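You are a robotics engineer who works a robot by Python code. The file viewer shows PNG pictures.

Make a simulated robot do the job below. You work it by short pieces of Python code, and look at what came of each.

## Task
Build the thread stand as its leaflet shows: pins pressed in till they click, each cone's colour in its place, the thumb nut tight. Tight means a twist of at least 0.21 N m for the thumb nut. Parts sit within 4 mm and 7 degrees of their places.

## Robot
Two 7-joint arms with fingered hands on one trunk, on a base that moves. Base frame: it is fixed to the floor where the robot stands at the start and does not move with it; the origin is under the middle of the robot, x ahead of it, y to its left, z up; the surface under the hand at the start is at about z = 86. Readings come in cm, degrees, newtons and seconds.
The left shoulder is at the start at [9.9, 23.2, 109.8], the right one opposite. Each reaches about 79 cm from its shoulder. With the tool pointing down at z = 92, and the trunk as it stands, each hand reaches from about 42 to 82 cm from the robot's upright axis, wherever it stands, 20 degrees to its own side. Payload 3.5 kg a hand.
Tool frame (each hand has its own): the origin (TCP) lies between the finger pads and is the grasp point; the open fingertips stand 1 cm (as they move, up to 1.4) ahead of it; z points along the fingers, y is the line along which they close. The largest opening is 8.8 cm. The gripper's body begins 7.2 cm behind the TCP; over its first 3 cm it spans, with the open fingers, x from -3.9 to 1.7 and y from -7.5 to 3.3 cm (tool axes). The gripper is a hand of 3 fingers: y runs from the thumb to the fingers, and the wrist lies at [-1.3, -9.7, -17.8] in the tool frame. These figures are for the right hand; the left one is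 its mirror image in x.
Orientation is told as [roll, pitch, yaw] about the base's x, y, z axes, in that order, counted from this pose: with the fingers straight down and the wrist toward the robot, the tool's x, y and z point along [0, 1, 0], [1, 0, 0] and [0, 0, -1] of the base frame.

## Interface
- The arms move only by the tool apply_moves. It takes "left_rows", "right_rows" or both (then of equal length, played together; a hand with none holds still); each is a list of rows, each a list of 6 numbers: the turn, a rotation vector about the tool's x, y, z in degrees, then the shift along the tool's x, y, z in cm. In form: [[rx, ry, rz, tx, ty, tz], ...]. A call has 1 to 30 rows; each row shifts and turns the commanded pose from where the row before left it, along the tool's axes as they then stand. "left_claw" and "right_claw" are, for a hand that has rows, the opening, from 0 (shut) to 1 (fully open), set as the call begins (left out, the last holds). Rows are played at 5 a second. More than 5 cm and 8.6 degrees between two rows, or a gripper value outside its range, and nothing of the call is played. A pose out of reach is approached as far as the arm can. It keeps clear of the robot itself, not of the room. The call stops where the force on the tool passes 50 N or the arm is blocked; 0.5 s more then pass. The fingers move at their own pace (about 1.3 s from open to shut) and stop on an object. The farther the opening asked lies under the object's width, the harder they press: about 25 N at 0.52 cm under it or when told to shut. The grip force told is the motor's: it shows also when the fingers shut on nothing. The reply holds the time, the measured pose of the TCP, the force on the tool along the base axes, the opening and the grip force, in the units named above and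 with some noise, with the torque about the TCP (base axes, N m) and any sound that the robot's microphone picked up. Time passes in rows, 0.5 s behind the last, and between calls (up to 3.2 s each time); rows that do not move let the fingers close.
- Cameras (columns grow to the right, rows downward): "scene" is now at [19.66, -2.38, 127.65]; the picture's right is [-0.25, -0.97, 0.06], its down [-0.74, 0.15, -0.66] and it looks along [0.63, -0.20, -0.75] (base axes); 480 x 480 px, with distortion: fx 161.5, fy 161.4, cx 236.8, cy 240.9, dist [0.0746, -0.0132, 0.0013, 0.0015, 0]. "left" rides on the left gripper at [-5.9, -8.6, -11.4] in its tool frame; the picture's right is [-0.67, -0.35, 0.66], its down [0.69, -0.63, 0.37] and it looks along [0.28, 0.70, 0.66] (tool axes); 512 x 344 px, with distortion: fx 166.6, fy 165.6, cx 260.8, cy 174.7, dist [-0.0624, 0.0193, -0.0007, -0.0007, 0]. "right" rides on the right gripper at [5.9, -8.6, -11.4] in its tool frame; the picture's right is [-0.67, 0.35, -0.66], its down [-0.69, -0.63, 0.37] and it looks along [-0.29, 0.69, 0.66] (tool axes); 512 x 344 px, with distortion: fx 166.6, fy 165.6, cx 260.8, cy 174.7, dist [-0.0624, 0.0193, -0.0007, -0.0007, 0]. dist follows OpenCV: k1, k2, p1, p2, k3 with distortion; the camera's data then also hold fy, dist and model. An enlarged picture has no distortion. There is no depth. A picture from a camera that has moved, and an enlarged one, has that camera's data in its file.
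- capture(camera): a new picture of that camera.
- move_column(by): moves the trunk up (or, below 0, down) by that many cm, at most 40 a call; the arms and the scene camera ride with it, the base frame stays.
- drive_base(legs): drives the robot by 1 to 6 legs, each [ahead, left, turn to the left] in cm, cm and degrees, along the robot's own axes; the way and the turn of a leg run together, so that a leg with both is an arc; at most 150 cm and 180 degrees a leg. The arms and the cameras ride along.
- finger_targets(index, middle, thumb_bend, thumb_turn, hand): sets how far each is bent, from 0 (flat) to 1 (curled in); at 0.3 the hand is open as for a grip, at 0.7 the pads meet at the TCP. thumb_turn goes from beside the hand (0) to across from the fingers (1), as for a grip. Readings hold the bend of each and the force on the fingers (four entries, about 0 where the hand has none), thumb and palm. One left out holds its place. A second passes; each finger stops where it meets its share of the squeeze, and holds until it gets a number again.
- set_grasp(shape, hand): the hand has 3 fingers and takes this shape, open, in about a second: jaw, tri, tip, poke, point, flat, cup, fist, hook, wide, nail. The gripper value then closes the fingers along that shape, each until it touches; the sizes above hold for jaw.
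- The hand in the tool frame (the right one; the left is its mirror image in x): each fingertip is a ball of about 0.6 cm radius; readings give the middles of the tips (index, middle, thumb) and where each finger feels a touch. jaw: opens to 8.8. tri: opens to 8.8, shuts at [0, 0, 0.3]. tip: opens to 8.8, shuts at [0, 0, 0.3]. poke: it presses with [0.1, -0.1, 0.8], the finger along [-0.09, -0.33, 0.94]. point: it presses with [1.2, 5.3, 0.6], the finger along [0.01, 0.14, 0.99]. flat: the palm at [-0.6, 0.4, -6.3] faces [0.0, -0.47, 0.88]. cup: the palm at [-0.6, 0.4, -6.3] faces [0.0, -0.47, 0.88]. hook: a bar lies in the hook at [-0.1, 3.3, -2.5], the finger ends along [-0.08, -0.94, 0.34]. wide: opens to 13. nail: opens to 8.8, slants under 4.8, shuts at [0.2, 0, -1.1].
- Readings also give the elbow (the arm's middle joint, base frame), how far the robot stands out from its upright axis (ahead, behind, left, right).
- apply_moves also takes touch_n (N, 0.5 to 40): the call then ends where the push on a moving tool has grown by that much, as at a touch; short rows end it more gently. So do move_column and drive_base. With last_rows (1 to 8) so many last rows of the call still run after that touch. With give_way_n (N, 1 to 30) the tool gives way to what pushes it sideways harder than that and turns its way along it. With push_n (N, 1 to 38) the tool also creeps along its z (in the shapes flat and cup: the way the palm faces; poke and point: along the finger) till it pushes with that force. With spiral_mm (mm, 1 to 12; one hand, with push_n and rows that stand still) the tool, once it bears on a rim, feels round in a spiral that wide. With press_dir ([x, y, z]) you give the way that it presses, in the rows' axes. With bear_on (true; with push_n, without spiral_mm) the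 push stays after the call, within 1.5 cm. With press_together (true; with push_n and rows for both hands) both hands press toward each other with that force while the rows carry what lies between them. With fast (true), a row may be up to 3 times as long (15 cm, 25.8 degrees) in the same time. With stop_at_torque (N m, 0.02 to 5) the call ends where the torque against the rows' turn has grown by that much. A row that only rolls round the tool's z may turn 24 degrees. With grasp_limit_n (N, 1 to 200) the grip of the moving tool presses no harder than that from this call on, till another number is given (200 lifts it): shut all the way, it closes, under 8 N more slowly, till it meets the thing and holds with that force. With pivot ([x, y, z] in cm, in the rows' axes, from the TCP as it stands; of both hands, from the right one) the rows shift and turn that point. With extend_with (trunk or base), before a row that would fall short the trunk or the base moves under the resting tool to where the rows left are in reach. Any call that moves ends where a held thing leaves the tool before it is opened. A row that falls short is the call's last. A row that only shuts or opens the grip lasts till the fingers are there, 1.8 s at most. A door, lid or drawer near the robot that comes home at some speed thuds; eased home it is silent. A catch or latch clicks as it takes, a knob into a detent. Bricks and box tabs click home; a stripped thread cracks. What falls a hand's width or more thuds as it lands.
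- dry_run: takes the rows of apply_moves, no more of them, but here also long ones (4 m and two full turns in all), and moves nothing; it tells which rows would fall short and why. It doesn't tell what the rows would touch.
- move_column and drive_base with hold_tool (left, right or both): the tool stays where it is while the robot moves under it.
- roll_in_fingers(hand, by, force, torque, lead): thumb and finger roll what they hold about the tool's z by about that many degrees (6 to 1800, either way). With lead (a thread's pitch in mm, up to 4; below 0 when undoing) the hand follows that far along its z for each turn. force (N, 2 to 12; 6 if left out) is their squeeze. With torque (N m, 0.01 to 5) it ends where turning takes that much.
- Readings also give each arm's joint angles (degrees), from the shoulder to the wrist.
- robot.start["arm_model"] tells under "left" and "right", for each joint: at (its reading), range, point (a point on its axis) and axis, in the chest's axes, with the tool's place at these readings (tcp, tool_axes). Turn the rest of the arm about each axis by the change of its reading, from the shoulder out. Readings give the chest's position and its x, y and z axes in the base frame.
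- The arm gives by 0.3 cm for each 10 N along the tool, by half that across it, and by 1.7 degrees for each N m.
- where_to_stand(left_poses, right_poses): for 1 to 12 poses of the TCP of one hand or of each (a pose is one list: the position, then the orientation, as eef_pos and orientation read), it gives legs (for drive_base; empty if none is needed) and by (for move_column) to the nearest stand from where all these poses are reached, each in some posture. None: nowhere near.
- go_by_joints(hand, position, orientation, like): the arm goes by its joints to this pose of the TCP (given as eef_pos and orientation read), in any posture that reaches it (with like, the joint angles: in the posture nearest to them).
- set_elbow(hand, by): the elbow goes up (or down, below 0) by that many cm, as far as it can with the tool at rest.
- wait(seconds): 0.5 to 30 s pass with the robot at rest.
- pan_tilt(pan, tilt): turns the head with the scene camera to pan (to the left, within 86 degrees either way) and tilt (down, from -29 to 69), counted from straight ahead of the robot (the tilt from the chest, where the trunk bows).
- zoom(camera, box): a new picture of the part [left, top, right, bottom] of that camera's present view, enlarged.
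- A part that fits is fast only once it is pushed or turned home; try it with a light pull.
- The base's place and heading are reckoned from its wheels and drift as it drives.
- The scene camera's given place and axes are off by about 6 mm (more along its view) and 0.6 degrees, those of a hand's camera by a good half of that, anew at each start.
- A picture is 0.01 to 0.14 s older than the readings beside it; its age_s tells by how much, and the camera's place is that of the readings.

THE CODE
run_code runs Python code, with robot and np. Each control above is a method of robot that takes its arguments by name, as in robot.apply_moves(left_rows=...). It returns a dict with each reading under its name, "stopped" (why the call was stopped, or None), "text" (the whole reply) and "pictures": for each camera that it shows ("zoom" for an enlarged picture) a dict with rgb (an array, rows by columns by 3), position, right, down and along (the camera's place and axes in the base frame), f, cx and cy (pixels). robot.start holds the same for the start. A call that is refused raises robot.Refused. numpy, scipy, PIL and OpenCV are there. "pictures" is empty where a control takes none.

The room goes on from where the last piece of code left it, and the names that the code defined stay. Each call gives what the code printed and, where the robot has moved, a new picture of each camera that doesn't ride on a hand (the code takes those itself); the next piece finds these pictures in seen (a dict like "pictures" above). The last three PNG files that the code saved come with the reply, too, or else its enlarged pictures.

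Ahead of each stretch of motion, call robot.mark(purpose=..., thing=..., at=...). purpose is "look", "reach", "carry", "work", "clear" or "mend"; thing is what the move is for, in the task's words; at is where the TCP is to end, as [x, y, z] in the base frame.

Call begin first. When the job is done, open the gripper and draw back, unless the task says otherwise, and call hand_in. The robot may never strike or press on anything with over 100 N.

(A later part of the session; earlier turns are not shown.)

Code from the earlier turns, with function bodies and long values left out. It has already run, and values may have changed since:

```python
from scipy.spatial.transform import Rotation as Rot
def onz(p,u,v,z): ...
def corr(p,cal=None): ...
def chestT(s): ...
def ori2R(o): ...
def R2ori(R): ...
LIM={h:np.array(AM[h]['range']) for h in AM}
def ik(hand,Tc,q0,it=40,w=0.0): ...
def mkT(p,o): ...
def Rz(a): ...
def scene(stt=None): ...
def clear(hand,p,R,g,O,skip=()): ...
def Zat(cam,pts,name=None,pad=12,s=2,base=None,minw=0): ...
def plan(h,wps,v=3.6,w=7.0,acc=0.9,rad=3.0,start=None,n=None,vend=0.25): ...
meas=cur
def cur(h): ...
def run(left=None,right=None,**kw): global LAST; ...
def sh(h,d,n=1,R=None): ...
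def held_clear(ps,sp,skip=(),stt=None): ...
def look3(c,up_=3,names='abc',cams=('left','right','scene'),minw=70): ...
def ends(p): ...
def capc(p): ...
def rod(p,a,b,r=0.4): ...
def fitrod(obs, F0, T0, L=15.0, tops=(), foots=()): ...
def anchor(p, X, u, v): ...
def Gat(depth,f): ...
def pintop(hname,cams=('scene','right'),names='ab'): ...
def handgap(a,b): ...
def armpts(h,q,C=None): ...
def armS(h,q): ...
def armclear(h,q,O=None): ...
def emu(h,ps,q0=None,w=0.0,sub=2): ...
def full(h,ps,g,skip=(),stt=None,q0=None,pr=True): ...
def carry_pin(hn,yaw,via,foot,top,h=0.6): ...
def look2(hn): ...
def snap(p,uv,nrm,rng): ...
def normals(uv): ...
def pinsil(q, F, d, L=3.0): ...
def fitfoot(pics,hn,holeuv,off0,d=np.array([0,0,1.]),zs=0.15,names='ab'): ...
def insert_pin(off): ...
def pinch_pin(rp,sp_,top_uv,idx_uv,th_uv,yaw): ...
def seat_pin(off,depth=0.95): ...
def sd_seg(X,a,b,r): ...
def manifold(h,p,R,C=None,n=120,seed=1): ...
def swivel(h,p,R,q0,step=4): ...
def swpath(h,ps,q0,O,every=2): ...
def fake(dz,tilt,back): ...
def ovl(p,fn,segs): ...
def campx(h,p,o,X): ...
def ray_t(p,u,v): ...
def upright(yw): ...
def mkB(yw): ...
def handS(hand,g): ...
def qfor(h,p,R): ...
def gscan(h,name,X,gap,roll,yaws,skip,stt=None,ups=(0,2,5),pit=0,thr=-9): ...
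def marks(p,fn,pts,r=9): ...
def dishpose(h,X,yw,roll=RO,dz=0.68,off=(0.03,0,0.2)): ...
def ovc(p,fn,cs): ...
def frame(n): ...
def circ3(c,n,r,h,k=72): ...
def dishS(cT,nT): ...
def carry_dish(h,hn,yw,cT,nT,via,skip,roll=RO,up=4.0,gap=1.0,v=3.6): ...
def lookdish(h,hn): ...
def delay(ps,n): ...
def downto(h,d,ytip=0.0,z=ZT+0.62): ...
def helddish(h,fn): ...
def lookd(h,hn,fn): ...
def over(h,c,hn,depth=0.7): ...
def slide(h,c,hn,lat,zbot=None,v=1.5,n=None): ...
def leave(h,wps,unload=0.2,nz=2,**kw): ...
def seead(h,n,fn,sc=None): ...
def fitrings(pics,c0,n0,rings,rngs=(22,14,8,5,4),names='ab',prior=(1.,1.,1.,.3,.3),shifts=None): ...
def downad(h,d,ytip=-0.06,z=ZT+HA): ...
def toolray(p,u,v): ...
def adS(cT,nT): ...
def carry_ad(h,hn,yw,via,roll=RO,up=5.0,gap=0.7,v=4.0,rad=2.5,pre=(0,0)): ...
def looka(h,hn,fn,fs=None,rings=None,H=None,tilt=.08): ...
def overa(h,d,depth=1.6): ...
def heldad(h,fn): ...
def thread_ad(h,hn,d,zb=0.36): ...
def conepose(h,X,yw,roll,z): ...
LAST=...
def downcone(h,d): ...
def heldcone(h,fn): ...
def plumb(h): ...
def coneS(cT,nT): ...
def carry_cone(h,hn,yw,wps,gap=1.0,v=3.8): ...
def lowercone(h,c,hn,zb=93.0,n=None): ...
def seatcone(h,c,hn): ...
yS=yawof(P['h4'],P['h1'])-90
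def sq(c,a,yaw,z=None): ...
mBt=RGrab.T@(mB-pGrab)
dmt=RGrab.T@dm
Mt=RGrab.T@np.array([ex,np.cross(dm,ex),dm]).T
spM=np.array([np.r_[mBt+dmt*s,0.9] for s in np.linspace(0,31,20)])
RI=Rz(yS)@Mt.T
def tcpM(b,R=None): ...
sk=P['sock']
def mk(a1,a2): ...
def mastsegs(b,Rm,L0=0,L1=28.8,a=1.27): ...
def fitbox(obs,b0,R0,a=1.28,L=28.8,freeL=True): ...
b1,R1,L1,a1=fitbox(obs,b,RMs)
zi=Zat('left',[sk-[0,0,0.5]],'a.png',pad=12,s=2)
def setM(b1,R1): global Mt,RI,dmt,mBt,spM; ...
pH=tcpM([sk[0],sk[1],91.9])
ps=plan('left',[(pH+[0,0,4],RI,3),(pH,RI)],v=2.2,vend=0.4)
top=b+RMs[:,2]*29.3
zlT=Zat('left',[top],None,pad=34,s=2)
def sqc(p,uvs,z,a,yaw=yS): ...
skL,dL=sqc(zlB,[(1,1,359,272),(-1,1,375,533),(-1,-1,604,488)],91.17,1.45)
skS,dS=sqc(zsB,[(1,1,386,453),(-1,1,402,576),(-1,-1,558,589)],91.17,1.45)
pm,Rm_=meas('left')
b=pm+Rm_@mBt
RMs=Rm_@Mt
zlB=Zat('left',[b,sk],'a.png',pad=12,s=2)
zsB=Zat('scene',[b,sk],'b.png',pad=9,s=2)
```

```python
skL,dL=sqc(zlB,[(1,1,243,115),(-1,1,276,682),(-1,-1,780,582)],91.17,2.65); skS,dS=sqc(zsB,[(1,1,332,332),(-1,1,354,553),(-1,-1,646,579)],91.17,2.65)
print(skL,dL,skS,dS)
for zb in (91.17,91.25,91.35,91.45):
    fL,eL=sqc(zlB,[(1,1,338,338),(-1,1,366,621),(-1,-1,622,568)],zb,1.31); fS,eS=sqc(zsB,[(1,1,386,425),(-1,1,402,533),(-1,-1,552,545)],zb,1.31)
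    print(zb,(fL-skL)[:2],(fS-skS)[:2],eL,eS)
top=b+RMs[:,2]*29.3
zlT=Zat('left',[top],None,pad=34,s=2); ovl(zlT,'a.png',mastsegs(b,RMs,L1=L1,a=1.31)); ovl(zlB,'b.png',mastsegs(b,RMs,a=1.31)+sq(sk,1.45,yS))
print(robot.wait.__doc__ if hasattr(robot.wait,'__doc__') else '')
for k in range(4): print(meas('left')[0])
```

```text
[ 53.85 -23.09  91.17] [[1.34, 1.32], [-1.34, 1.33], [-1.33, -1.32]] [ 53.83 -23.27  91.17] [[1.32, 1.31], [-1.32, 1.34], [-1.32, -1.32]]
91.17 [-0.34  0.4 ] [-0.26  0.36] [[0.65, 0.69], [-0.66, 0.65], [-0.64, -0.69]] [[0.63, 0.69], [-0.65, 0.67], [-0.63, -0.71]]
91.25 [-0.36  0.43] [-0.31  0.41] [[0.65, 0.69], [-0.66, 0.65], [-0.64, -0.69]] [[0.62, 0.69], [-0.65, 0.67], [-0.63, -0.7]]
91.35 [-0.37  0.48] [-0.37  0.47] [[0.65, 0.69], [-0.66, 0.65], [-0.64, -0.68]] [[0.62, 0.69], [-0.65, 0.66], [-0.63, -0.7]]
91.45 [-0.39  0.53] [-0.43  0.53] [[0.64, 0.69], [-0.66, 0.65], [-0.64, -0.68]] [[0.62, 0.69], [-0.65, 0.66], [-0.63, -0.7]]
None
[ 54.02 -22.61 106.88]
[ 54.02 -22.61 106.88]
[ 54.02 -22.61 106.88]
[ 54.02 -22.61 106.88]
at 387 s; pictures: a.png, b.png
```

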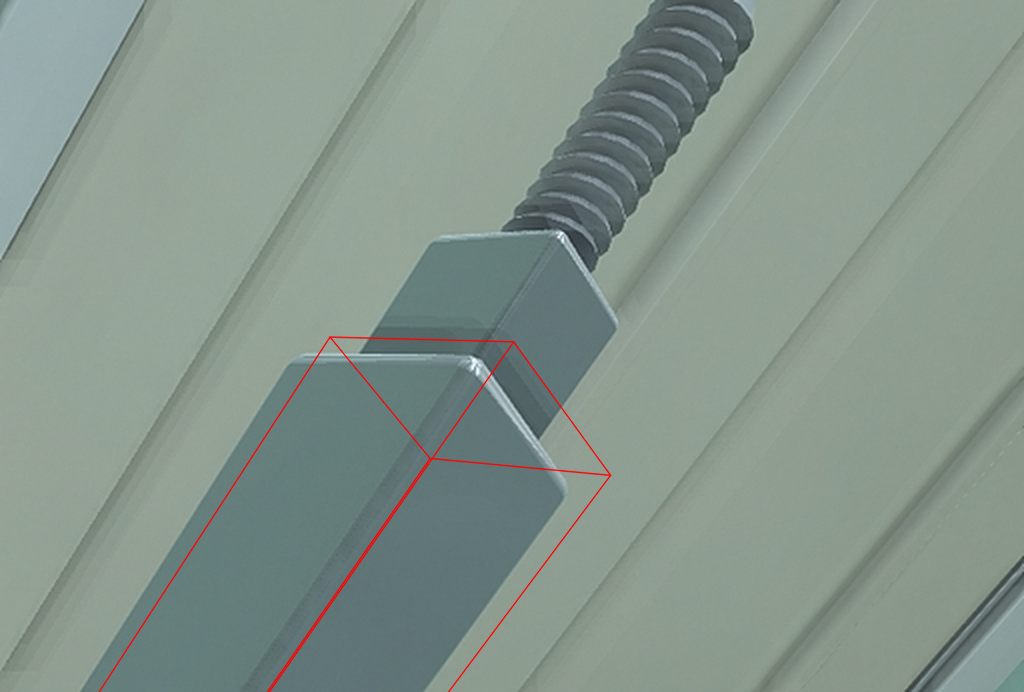

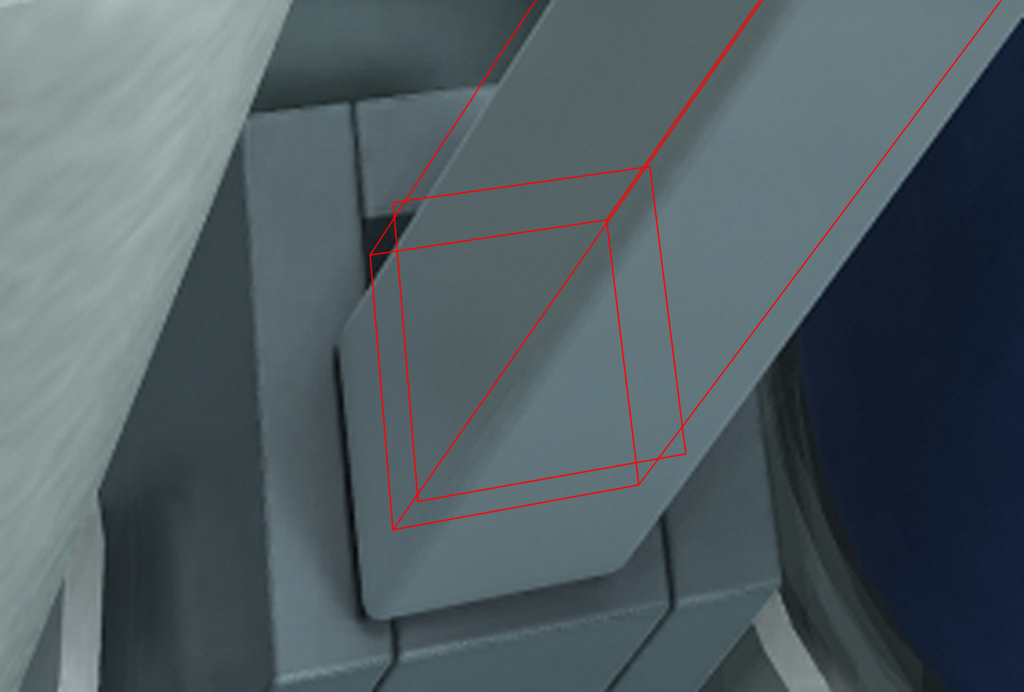

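```python
obs=[(zlT,1,1,1,293,355),(zlT,-1,1,1,474,356),(zlT,-1,-1,1,569,491),(zlB,1,1,0,338,338),(zlB,-1,1,0,366,621),(zlB,-1,-1,0,622,568)]
b2,R2,L2,a2=fitbox(obs,b,RMs,L=28.95,a=1.32,freeL=False); print(b2,np.degrees(Rot.from_matrix(R2@Rz(yS).T).as_rotvec()),L2,a2)
print('in tool: foot',Rm_.T@(b2-pm),'was',mBt,'rot',np.degrees(Rot.from_matrix((Rm_.T@R2)@Mt.T).as_rotvec()))
zsT=Zat('scene',[top],None,pad=20,s=2); ovl(zsT,'a.png',mastsegs(b2,R2,L1=L2,a=1.31))
zg=Zat('left',[pm],'b.png',pad=30,s=2); zg2=Zat('scene',[pm],'c.png',pad=14,s=2)
```

```text
res [-0.   -0.    0.01  0.01 -0.   -0.01  0.   -0.    0.01  0.   -0.01  0.   -0.    0.01]
[ 53.5  -22.66  91.24] [1.33 1.05 1.12] 28.949999473644144 1.3300458045938774
in tool: foot [14.95 -0.63  4.61] was [14.86 -0.28  4.77] rot [-0.52  0.61 -1.49]
at 387 s; pictures: a.png, b.png, c.png
```

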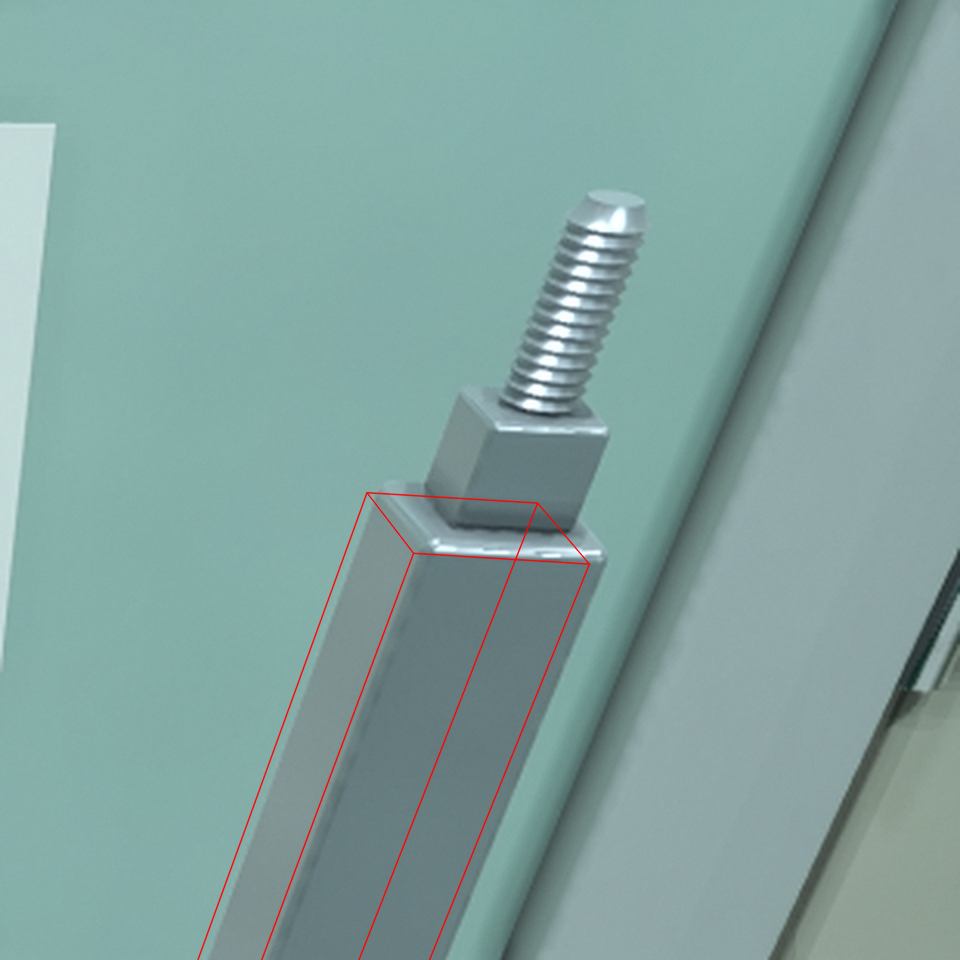

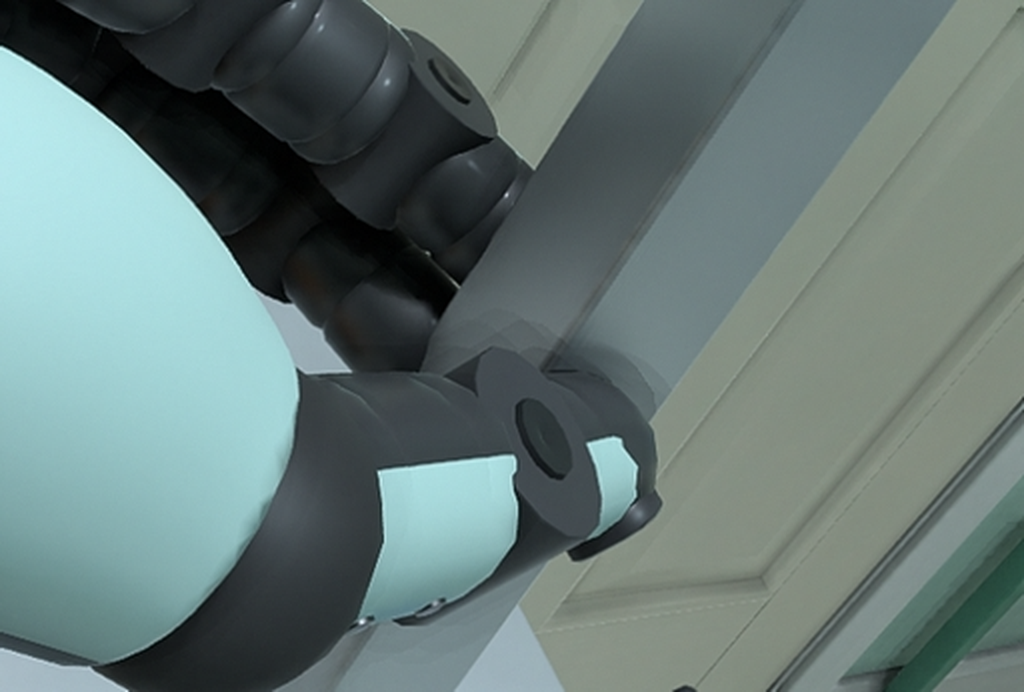

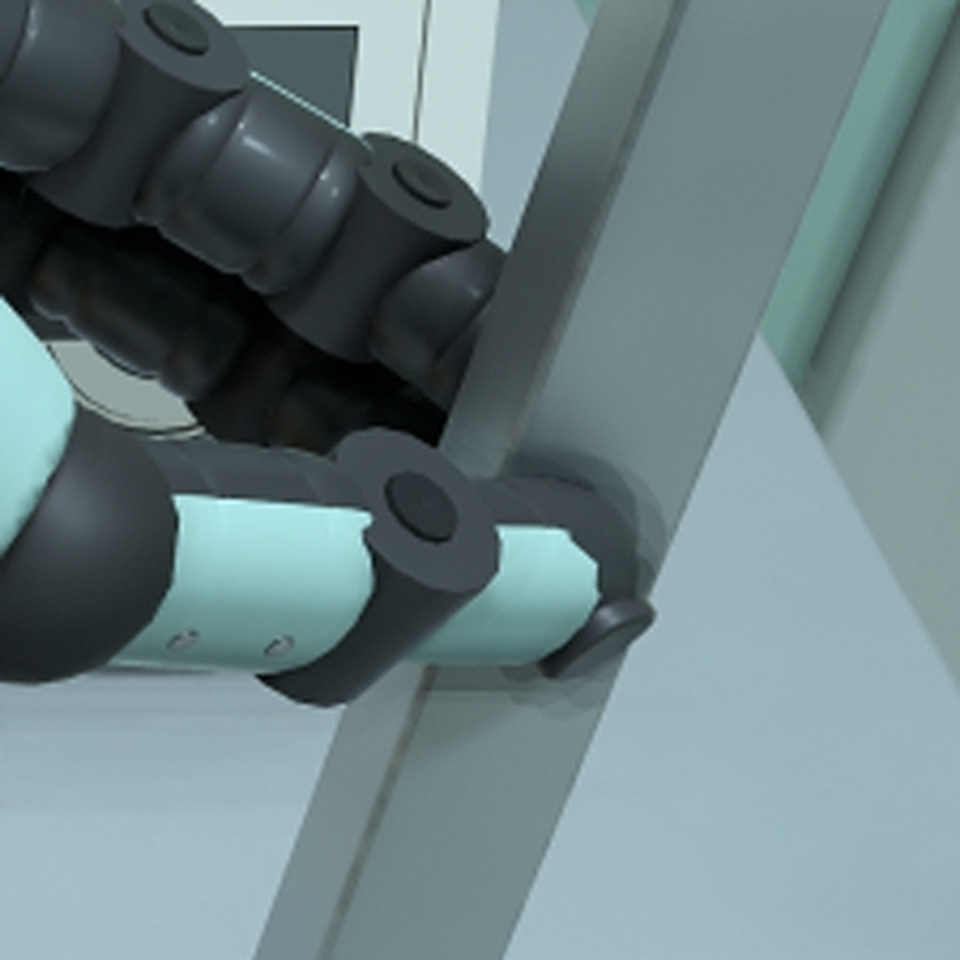

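```python
def mastfix(off,Rnow,dz=0.0,n=2,up_=0.0,k=1.0):
    # off: foot minus socket (xy); Rnow: mast's present rotation
    pm,Rm_=meas('left'); dR=Rot.from_rotvec(k*Rot.from_matrix(Rz(yS)@Rnow.T).as_rotvec()).as_matrix()
    arm=Rm_@mBt; d=np.array([-off[0],-off[1],dz])-(dR@arm-arm)
    p0,R0_=cur('left'); rv=Rot.from_matrix(dR).as_rotvec(); print('hand shift',d,'turn',np.degrees(rv))
    return [(p0,R0_)]+[(p0+d*t+[0,0,up_*4*t*(1-t)],Rot.from_rotvec(rv*t).as_matrix()@R0_) for t in np.linspace(0,1,n+1)[1:]]
setM(b2,R2)
ps=mastfix([-0.36,0.45],R2,dz=0.03,n=3,up_=0.1)
r=run(left=ps)
def lookM():
    global pm,Rm_,b,RMs,zlB,zsB,zlT
    pm,Rm_=meas('left'); b=pm+Rm_@mBt; RMs=Rm_@Mt; print(b,np.degrees(Rot.from_matrix(RMs@Rz(yS).T).as_rotvec()))
    zlT=Zat('left',[b+RMs[:,2]*29.3],None,pad=34,s=2); ovl(zlT,'a.png',mastsegs(b,RMs,L1=28.95,a=1.32))
    zlB=Zat('left',[sk],'b.png',pad=14,s=2); zsB=Zat('scene',[sk],'c.png',pad=10,s=2)
lookM()
```

```text
mBt [14.95 -0.63  4.61] RI [-74.56  -2.14 -24.4 ]
hand shift [ 0.08 -0.1   0.03] turn [-1.33 -1.05 -1.12]
L [ 54.04 -22.75 107.05] [-74.5  -2.4 -24.6] F [0.0, -0.1, -0.5] M [0.0, -0.02, 0.0] gap 0.78 gf 21.8 ff [14.5, 5.9, 20.4, 0.1] q [ 86  30 -65 104  33 -39 147]
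   tips [[-0.24, 1.03, 0.28], [0.93, 0.99, 0.34], [0.13, -0.93, 0.18]] touch [[-0.28, 0.83, 0.28], [0.98, 0.73, 0.26], [0.1, -0.68, 0.27]]
   t 387.5 chest z 111.6 stopped: None ['stops so far: 1']
   cam pose [ 54.11 -22.67 106.97] [-74.54  -2.33 -24.73] minus cmd [0.04 0.02 0.03] [ 0.2  -0.07 -0.13]
[ 53.93 -23.09  91.32] [-0.06 -0.18 -0.33]
at 387 s; pictures: scene, a.png, b.png, c.png
```

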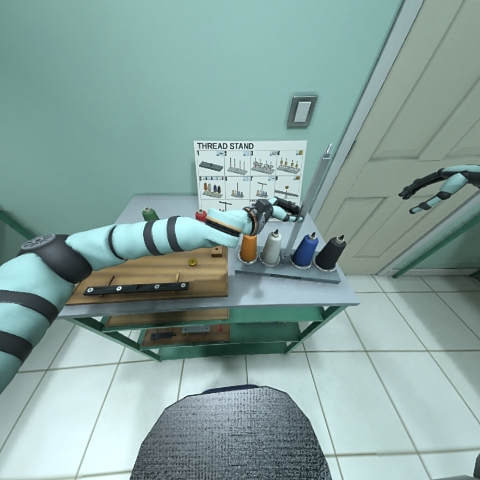

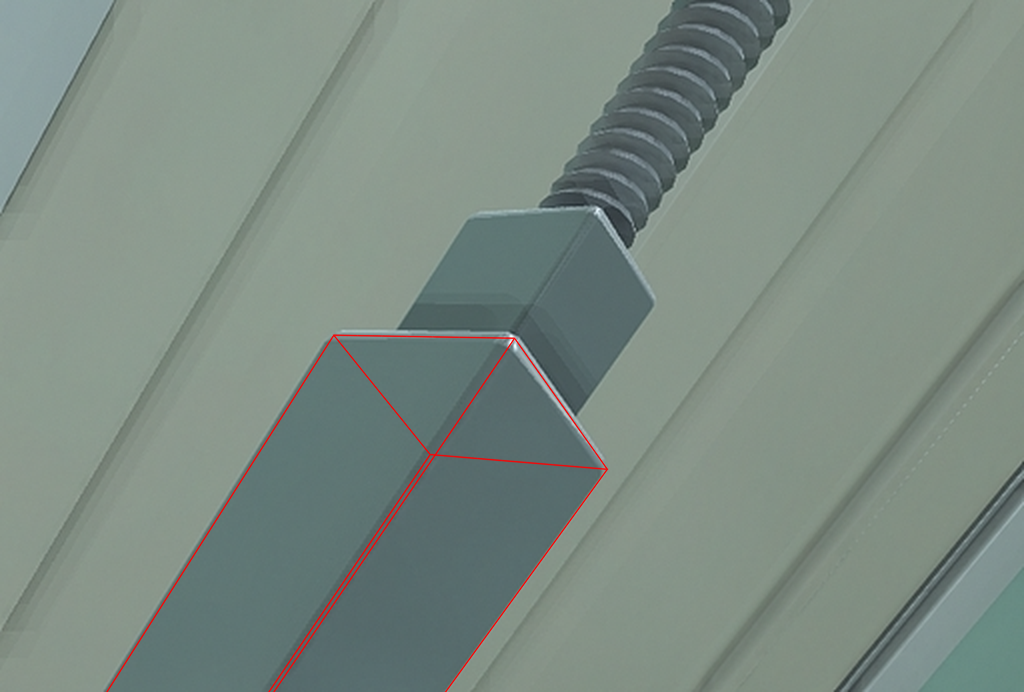

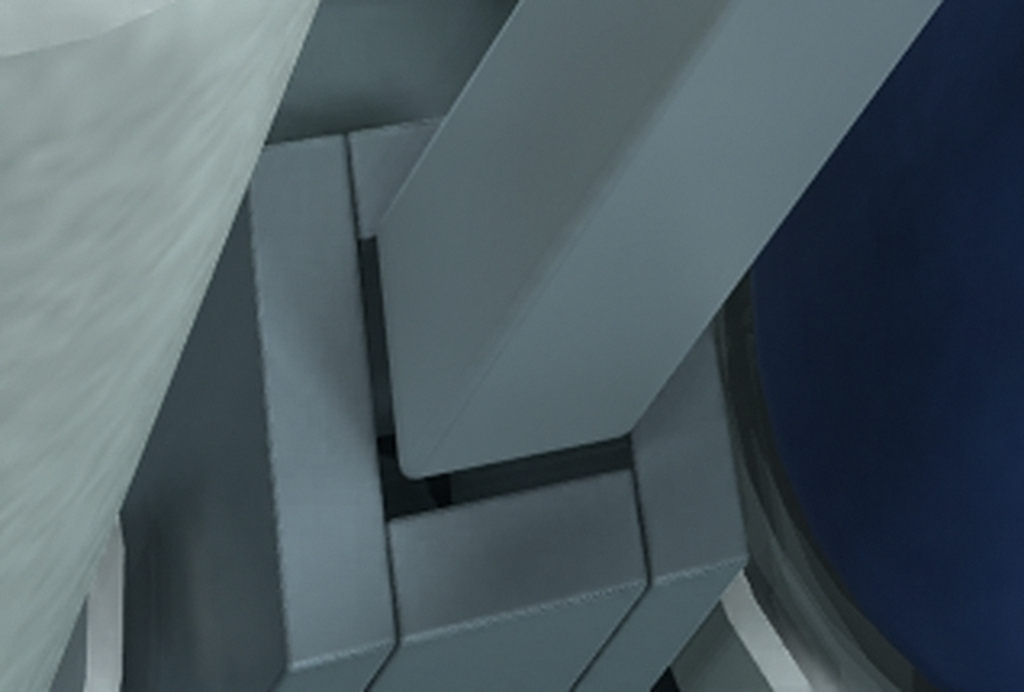

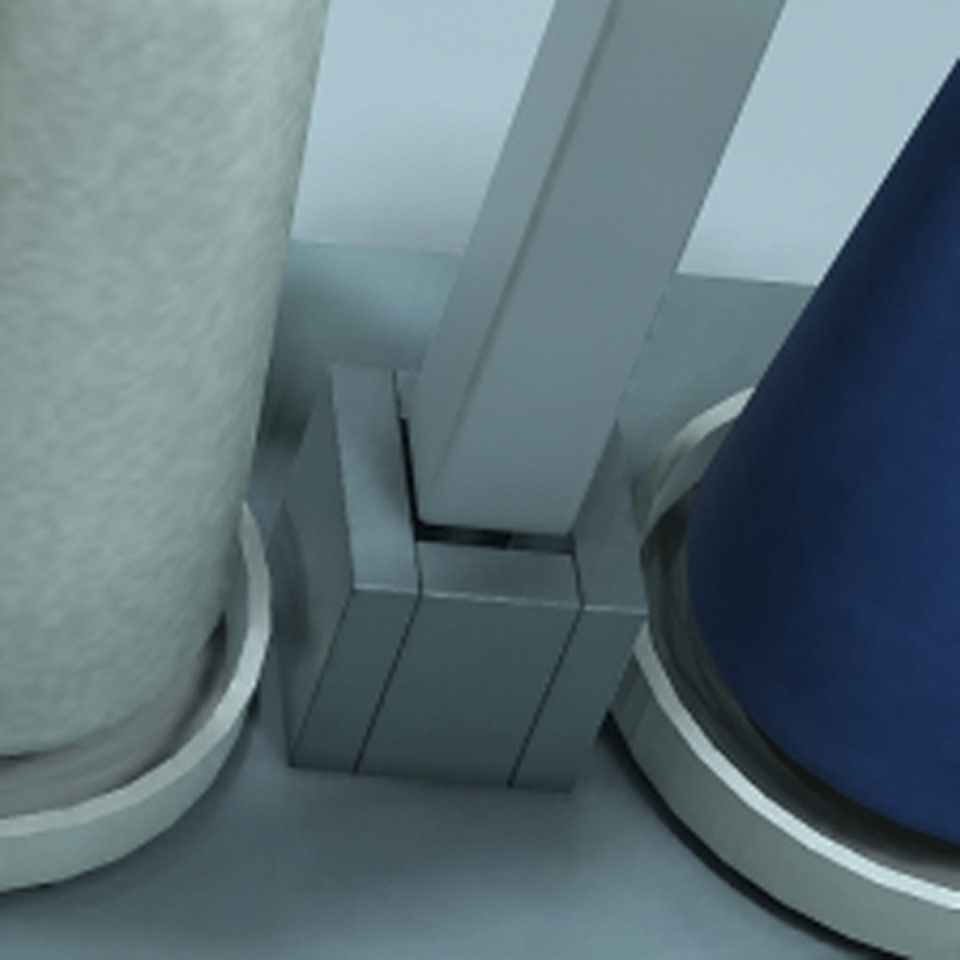

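```python
skL,dL=sqc(zlB,[(1,1,358,239),(-1,1,387,521),(-1,-1,634,470)],91.17,1.45); skS,dS=sqc(zsB,[(1,1,400,418),(-1,1,417,541),(-1,-1,574,554)],91.17,1.45)
print(skL,dL,skS,dS)
for zb in (91.17,91.25,91.35,91.45):
    fL,eL=sqc(zlB,[(1,1,375,228),(-1,1,401,480),(-1,-1,632,432)],zb,1.32); fS,eS=sqc(zsB,[(1,1,408,411),(-1,1,422,522),(-1,-1,571,535)],zb,1.32)
    print(zb,(fL-skL)[:2],(fS-skS)[:2],(Rz(yS).T@(fL-skL))[:2],eL,eS)
```

```text
[ 53.85 -23.1   91.17] [[0.75, 0.73], [-0.73, 0.73], [-0.75, -0.73]] [ 53.83 -23.28  91.17] [[0.73, 0.73], [-0.73, 0.72], [-0.72, -0.72]]
91.17 [ 0.08 -0.1 ] [ 0.13 -0.1 ] [ 0.12 -0.06] [[0.68, 0.68], [-0.66, 0.68], [-0.67, -0.7]] [[0.67, 0.68], [-0.66, 0.68], [-0.66, -0.69]]
91.25 [ 0.07 -0.06] [ 0.08 -0.04] [ 0.09 -0.02] [[0.67, 0.67], [-0.66, 0.68], [-0.67, -0.69]] [[0.67, 0.68], [-0.66, 0.68], [-0.66, -0.69]]
91.35 [ 0.05 -0.01] [0.02 0.02] [0.05 0.01] [[0.67, 0.67], [-0.66, 0.68], [-0.67, -0.69]] [[0.66, 0.68], [-0.66, 0.67], [-0.66, -0.69]]
91.45 [0.04 0.04] [-0.04  0.08] [0.02 0.05] [[0.67, 0.67], [-0.66, 0.68], [-0.67, -0.69]] [[0.66, 0.67], [-0.66, 0.67], [-0.66, -0.69]]
at 387 s; pictures: none, as the robot has not moved
```

```python
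rw=sh('left',[-0.06,0.02,0],1)+sh('left',[0,0,-0.45],3)+sh('left',[0,0,-0.6],2)+sh('left',[0,0,-3.8],8)
r=run(left=rw,touch_n=3)
lookM()
```

```text
L [ 54.23 -22.75 102.32] [-74.5  -2.3 -24.5] F [-0.9, 0.4, -1.1] M [0.03, 0.08, 0.02] gap 0.87 gf 21.8 ff [16.1, 5.1, 21.7, 0.0] q [ 78  28 -65 103  27 -36 145]
   tips [[-0.39, 1.03, 0.29], [0.93, 1.14, 0.28], [0.13, -0.93, 0.18]] touch [[-0.41, 0.72, 0.37], [0.88, 0.71, 0.16], [0.09, -0.69, 0.21]]
   t 391.1 chest z 111.6 stopped: stopped in row 14 (left hand): the force on the tool changed by as much as was asked; the commanded pose now lies on the row's line, as far along as the tool got ['stops so far: 1', "stopped in row 14 (left hand): the force on the tool changed by as much as was asked; the commanded pose now lies on the row's line, as far along as the tool got"]
   cam pose [ 54.15 -22.73 102.35] [-74.53  -2.25 -24.55] minus cmd [ 0.14 -0.06  0.26] [ 0.25 -0.01  0.05]
[ 53.95 -23.14  86.7 ] [-0.02 -0.11 -0.15]
at 391 s; pictures: scene, a.png, b.png, c.png
```

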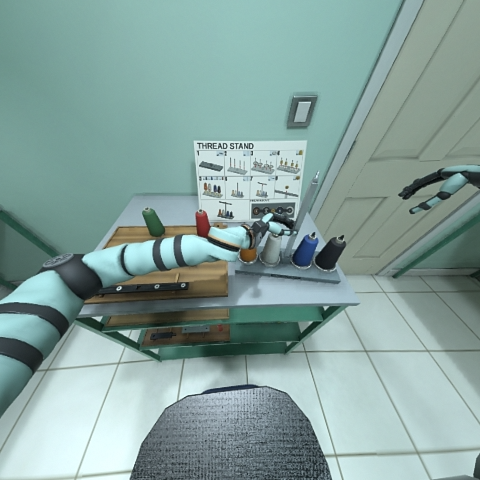

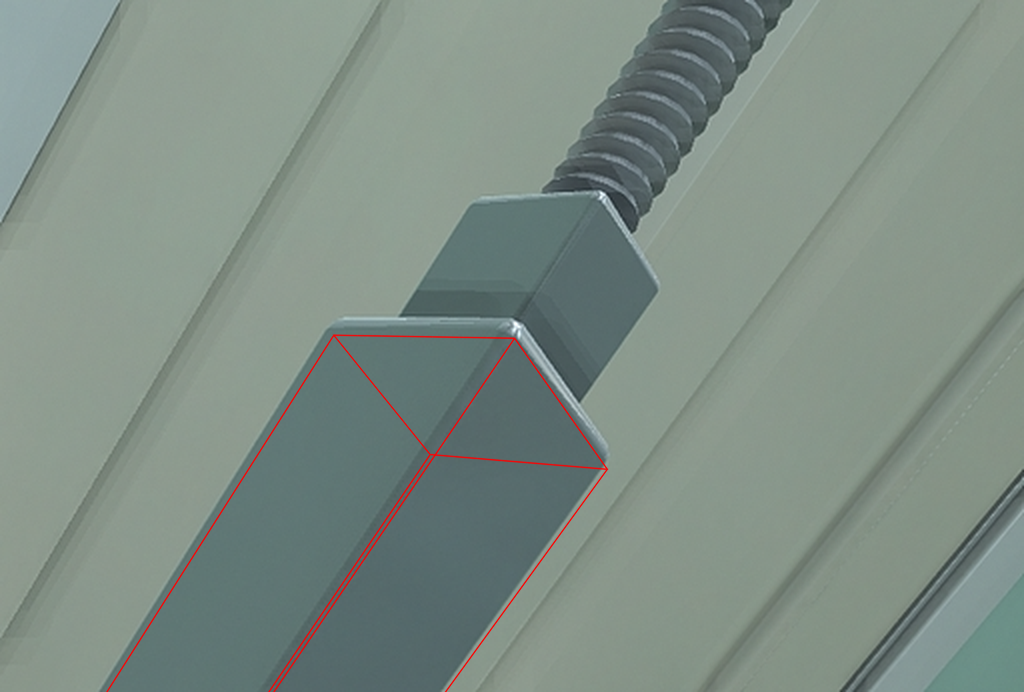

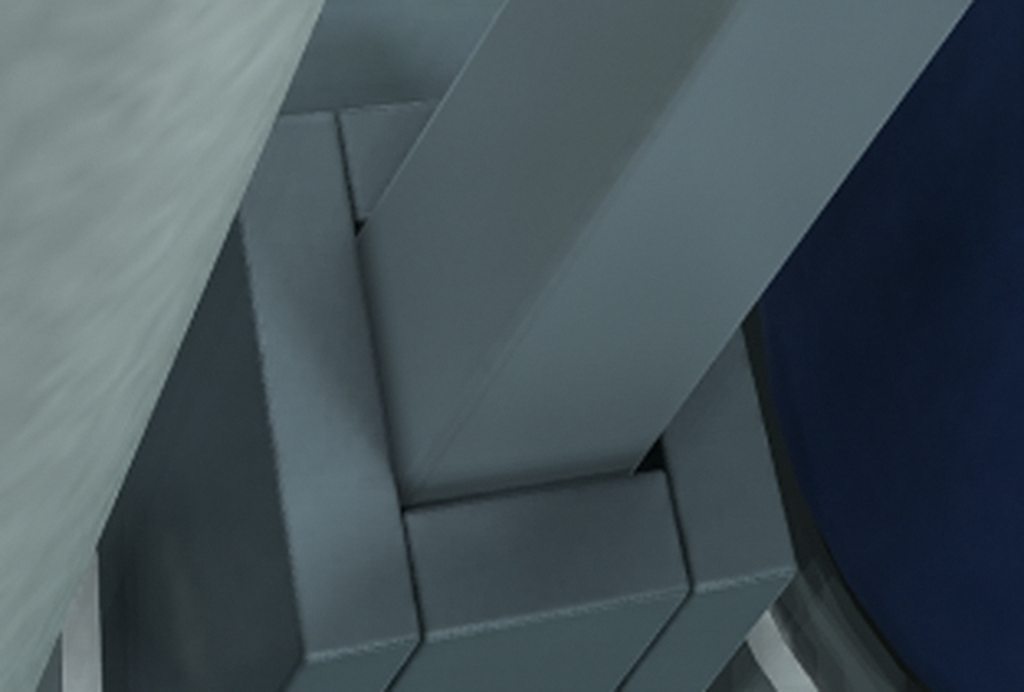

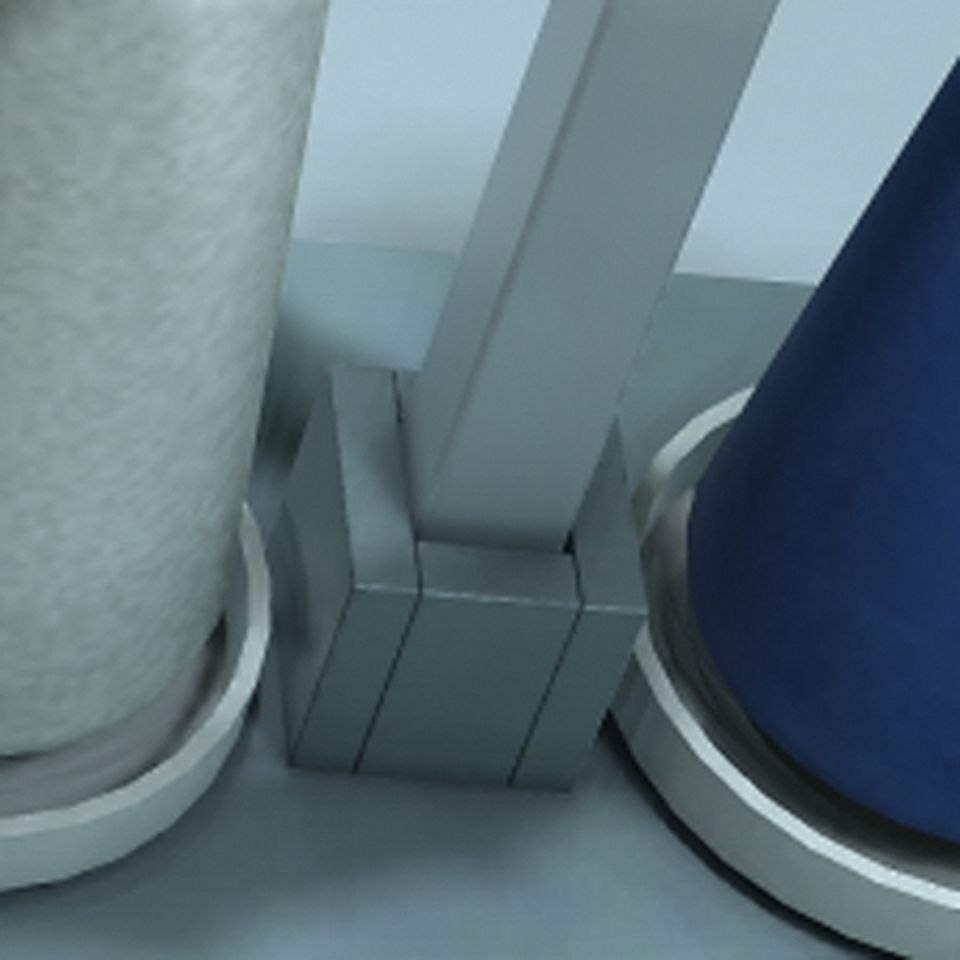

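```python
robot.mark(purpose='work',thing='mast',at=[float(x) for x in pm])
zs0=Zat('scene',[b+[0,0,29.5]],None,pad=16,s=2)
pd=[float(x) for x in Rm_.T@np.array([0,0,-1.])]
r=run(left=[[0]*6]*5,push_n=10,press_dir=pd)
print(r['text'][-400:])
zs1=Zat('scene',[b+[0,0,29.5]],None,pad=16,s=2)
ovl(zs0,'a.png',mastsegs(b,RMs,L1=28.95,a=1.32)); ovl(zs1,'b.png',mastsegs(b,RMs,L1=28.95,a=1.32))
```

```text
L [ 54.13 -22.78 101.97] [-74.5  -2.2 -24.5] F [-0.25, 0.17, 4.9] M [0.1, 0.13, 0.02] gap 0.78 gf 22.2 ff [18.0, 4.3, 23.4, 0.0] q [ 78  28 -65 102  26 -36 145]
   tips [[-1.1, 1.01, 0.32], [0.95, 1.02, 0.22], [-0.29, -1.11, 0.33]] touch [[-1.1, 0.66, 0.33], [0.93, 0.69, 0.16], [-0.27, -0.76, 0.26]]
   t 392.6 chest z 111.64 stopped: None ['stops so far: 1']
   cam pose [ 54.18 -22.66 101.83] [-74.57  -2.18 -24.59] minus cmd [ 0.03  0.07 -0.51] [-0.01  0.08 -0.05]

right_elbow: [6.61, -43.73, 122.24]
left joints allow a turn about the tool's z of: [350.0, -120.0]
trunk travel left (down, up): [-19.5, 26.0]
robot x, y, heading: [12.54, 9.41, -15.3]
stands out: [54.2, 25.0, 33.0, 58.9]
chest position: [15.01, 8.08, 111.64]
chest axes: [[0.9485, -0.2603, -0.1806], [0.2649, 0.9643, 0.0015], [0.1737, -0.0493, 0.9836]]
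head pan, tilt: [-4.9, 36.0]
stops so far: 1
at 393 s; pictures: scene, a.png, b.png
```

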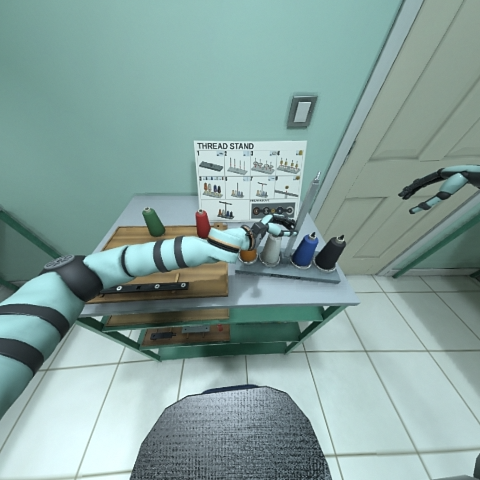

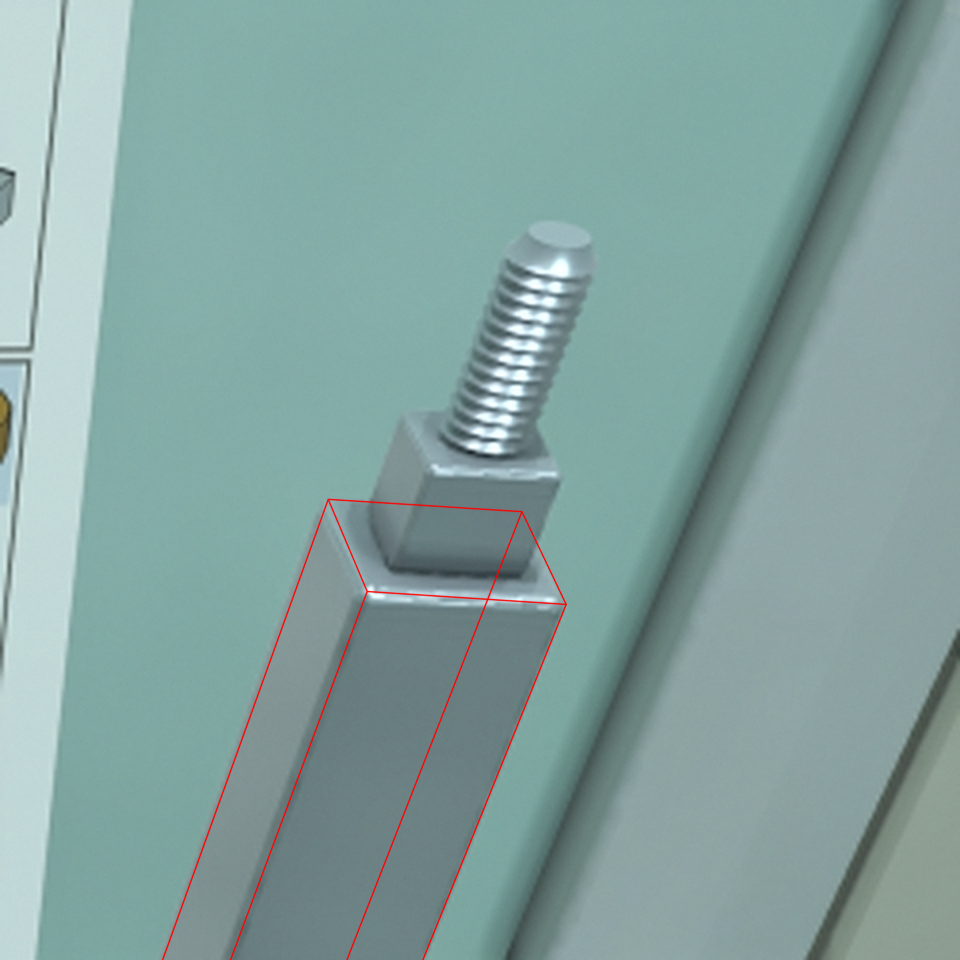

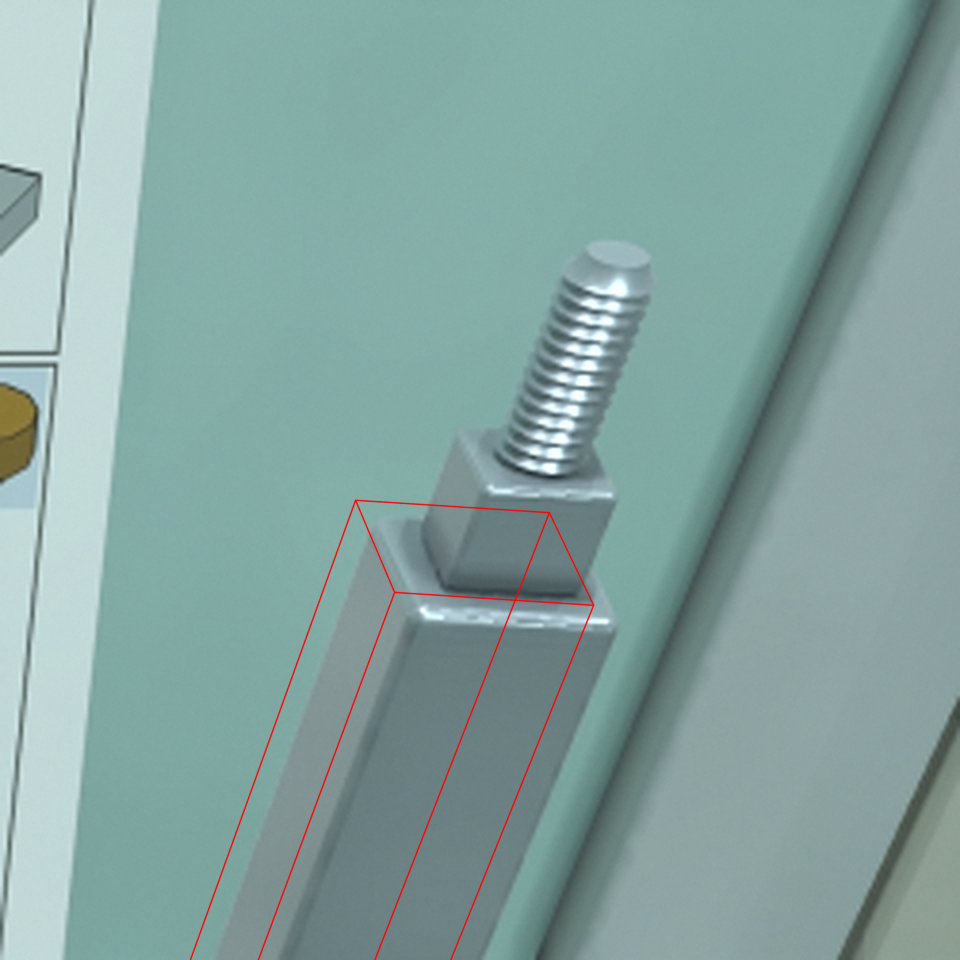

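```python
q=corr(zi)
c0,_=sqc(zi,[(1,1,431,217),(1,-1,660,158),(-1,1,444,505),(-1,-1,682,428)],91.17,1.45); print(c0,_)
for z in (88.0,88.2,88.35,88.5):
    print('rim',z,[round(float(np.linalg.norm((onz(q,u,v,z)-c0)[:2])),2) for u,v in [(455,348),(480,343),(520,360),(550,400),(558,440)]],(Rz(yS).T@(onz(q,553,322,z)-c0))[:2])
for z in (86.1,86.3,86.5,86.7,86.9,87.1):
    print('floor',z,[round(float(np.linalg.norm((onz(q,u,v,z)-c0)[:2])),2) for u,v in [(441,437),(470,450),(494,483)]])
pm,Rm_=meas('left')
zlT=Zat('left',[b+[0,0,29.3]],'a.png',pad=36,s=2)
```

```text
[ 53.81 -23.33  91.17] [[0.76, 0.72], [0.75, -0.73], [-0.77, 0.73], [-0.74, -0.73]]
rim 88.0 [0.83, 0.86, 0.86, 0.84, 0.8] [ 0.8  -0.81]
rim 88.2 [0.77, 0.8, 0.79, 0.77, 0.75] [ 0.75 -0.76]
rim 88.35 [0.73, 0.75, 0.74, 0.72, 0.7] [ 0.72 -0.72]
rim 88.5 [0.69, 0.71, 0.69, 0.67, 0.66] [ 0.68 -0.68]
floor 86.1 [0.93, 0.95, 0.94]
floor 86.3 [0.86, 0.88, 0.87]
floor 86.5 [0.8, 0.81, 0.81]
floor 86.7 [0.73, 0.75, 0.74]
floor 86.9 [0.67, 0.68, 0.68]
floor 87.1 [0.6, 0.61, 0.62]
at 393 s; pictures: a.png
```

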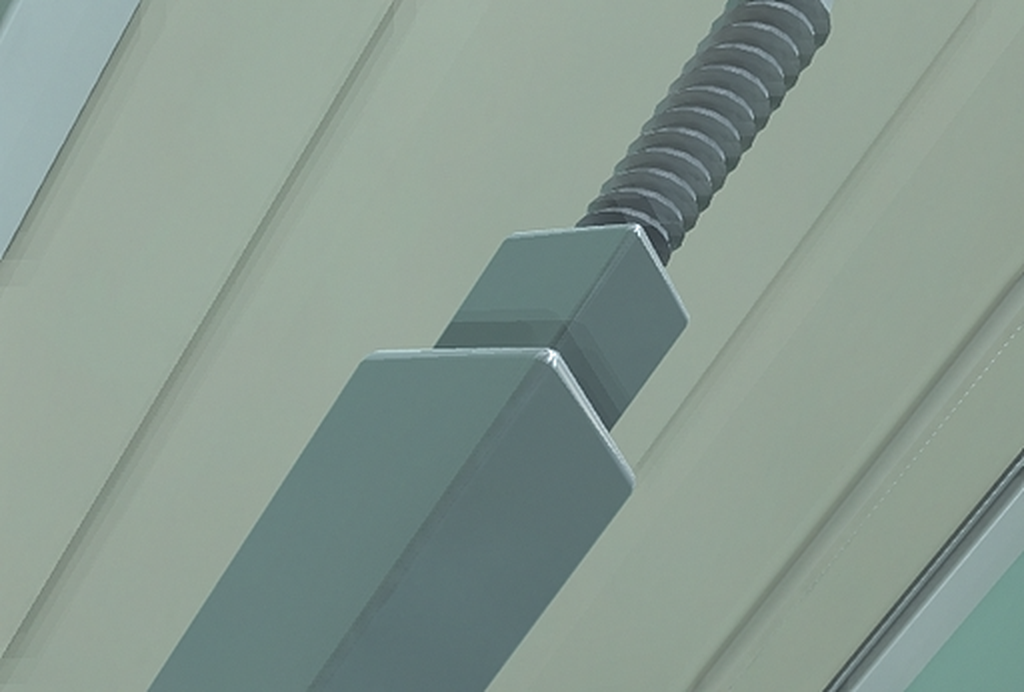

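```python
def qbest(h,p,R,dz=0):
    C=chestT(LAST).copy(); C[2,3]+=dz
    q0=np.array([100,50,-70,100,100,-90,100.]) if h=='left' else np.array([115,50,-90,100,-120,90,-110.])
    q,e=ik(h,np.linalg.inv(C)@mkT(p,R),q0,it=90,w=.3); m=np.minimum(q-LIM[h][:,0],LIM[h][:,1]-q)
    return q,e,m
for h in ('left','right'):
  for dz in (0,10,20):
    for z in (117,121):
        s=''
        for yw in (-80,-60,-45,-26,-10,10,30):
            q,e,m=qbest(h,np.array([53.9,-23.3,z]),ori2R([0,0,yw]),dz); s+=f" {yw}:"+('X' if e>.3 else f"{int(m.min())}(j{m.argmin()+1})")
        print(h,dz,z,s)
for h in ('left','right'):
  for dz in (0,10,20):
    for nm,X in (('bar',[59.6,20.75,88.2]),('nut',[63.5,5.3,88.0])):
        s=''
        for yw in (-80,-60,-45,-17.5,0,20):
            q,e,m=qbest(h,np.array(X),ori2R([0,0,yw]),dz); s+=f" {yw}:"+('X' if e>.3 else f"{int(m.min())}(j{m.argmin()+1})")
        print(h,dz,nm,s)
for h in ('left','right'):
    print(h,robot.where_to_stand(**{h+'_poses':[[53.9,-23.3,116.3,0,0,-26],[53.9,-23.3,121,0,0,-26],[59.6,20.75,88.2,0,0,-17.5]]})['text'][:300])
```

```text
left 0 117  -80:33(j2) -60:35(j2) -45:34(j2) -26:30(j2) -10:24(j2) 10:7(j2) 30:X
left 0 121  -80:31(j2) -60:33(j2) -45:32(j2) -26:28(j2) -10:21(j2) 10:X 30:X
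left 10 117  -80:36(j2) -60:36(j2) -45:35(j2) -26:31(j2) -10:26(j2) 10:17(j2) 30:X
left 10 121  -80:35(j2) -60:36(j2) -45:35(j2) -26:31(j2) -10:26(j2) 10:16(j2) 30:X
left 20 117  -80:35(j2) -60:35(j2) -45:33(j2) -26:28(j2) -10:23(j2) 10:15(j2) 30:X
left 20 121  -80:35(j2) -60:35(j2) -45:34(j2) -26:30(j2) -10:25(j2) 10:17(j2) 30:X
right 0 117  -80:21(j1) -60:24(j1) -45:28(j1) -26:30(j4) -10:20(j7) 10:X 30:X
right 0 121  -80:16(j1) -60:20(j1) -45:24(j1) -26:27(j7) -10:14(j7) 10:X 30:X
right 10 117  -80:33(j1) -60:26(j4) -45:22(j4) -26:19(j4) -10:19(j4) 10:12(j7) 30:X
right 10 121  -80:28(j1) -60:30(j4) -45:26(j4) -26:23(j4) -10:23(j4) 10:6(j7) 30:X
right 20 117  -80:29(j4) -60:22(j4) -45:17(j4) -26:15(j4) -10:14(j4) 10:18(j4) 30:X
right 20 121  -80:30(j4) -60:23(j4) -45:18(j4) -26:16(j4) -10:16(j4) 10:19(j4) 30:X
left 0 bar  -80:21(j4) -60:13(j4) -45:8(j4) -17.5:3(j4) 0:2(j4) 20:5(j4)
left 0 nut  -80:36(j4) -60:29(j4) -45:26(j4) -17.5:24(j4) 0:27(j4) 20:8(j7)
left 10 bar  -80:28(j4) -60:21(j4) -45:17(j4) -17.5:12(j4) 0:11(j4) 20:13(j7)
left 10 nut  -80:44(j4) -60:37(j4) -45:34(j4) -17.5:32(j4) 0:35(j7) 20:9(j7)
left 20 bar  -80:42(j4) -60:35(j4) -45:31(j4) -17.5:27(j4) 0:26(j4) 20:23(j7)
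left 20 nut  -80:58(j4) -60:51(j4) -45:48(j4) -17.5:46(j4) 0:41(j7) 20:21(j7)
right 0 bar  -80:X -60:X -45:X -17.5:11(j2) 0:17(j2) 20:23(j2)
right 0 nut  -80:16(j2) -60:23(j2) -45:28(j2) -17.5:33(j5) 0:29(j5) 20:31(j5)
right 10 bar  -80:X -60:X -45:X -17.5:3(j2) 0:9(j2) 20:15(j2)
right 10 nut  -80:7(j2) -60:16(j2) -45:20(j2) -17.5:26(j5) 0:20(j5) 20:19(j5)
right 20 bar  -80:X -60:X -45:X -17.5:X 0:0(j2) 20:6(j2)
right 20 nut  -80:X -60:3(j2) -45:11(j2) -17.5:20(j2) 0:15(j5) 20:11(j5)
left legs: [[7.5, -7.5, 0.0]]
by: 10.0
right legs: [[7.5, 7.5, 0.0]]
by: 0.0
at 393 s; pictures: scene
```

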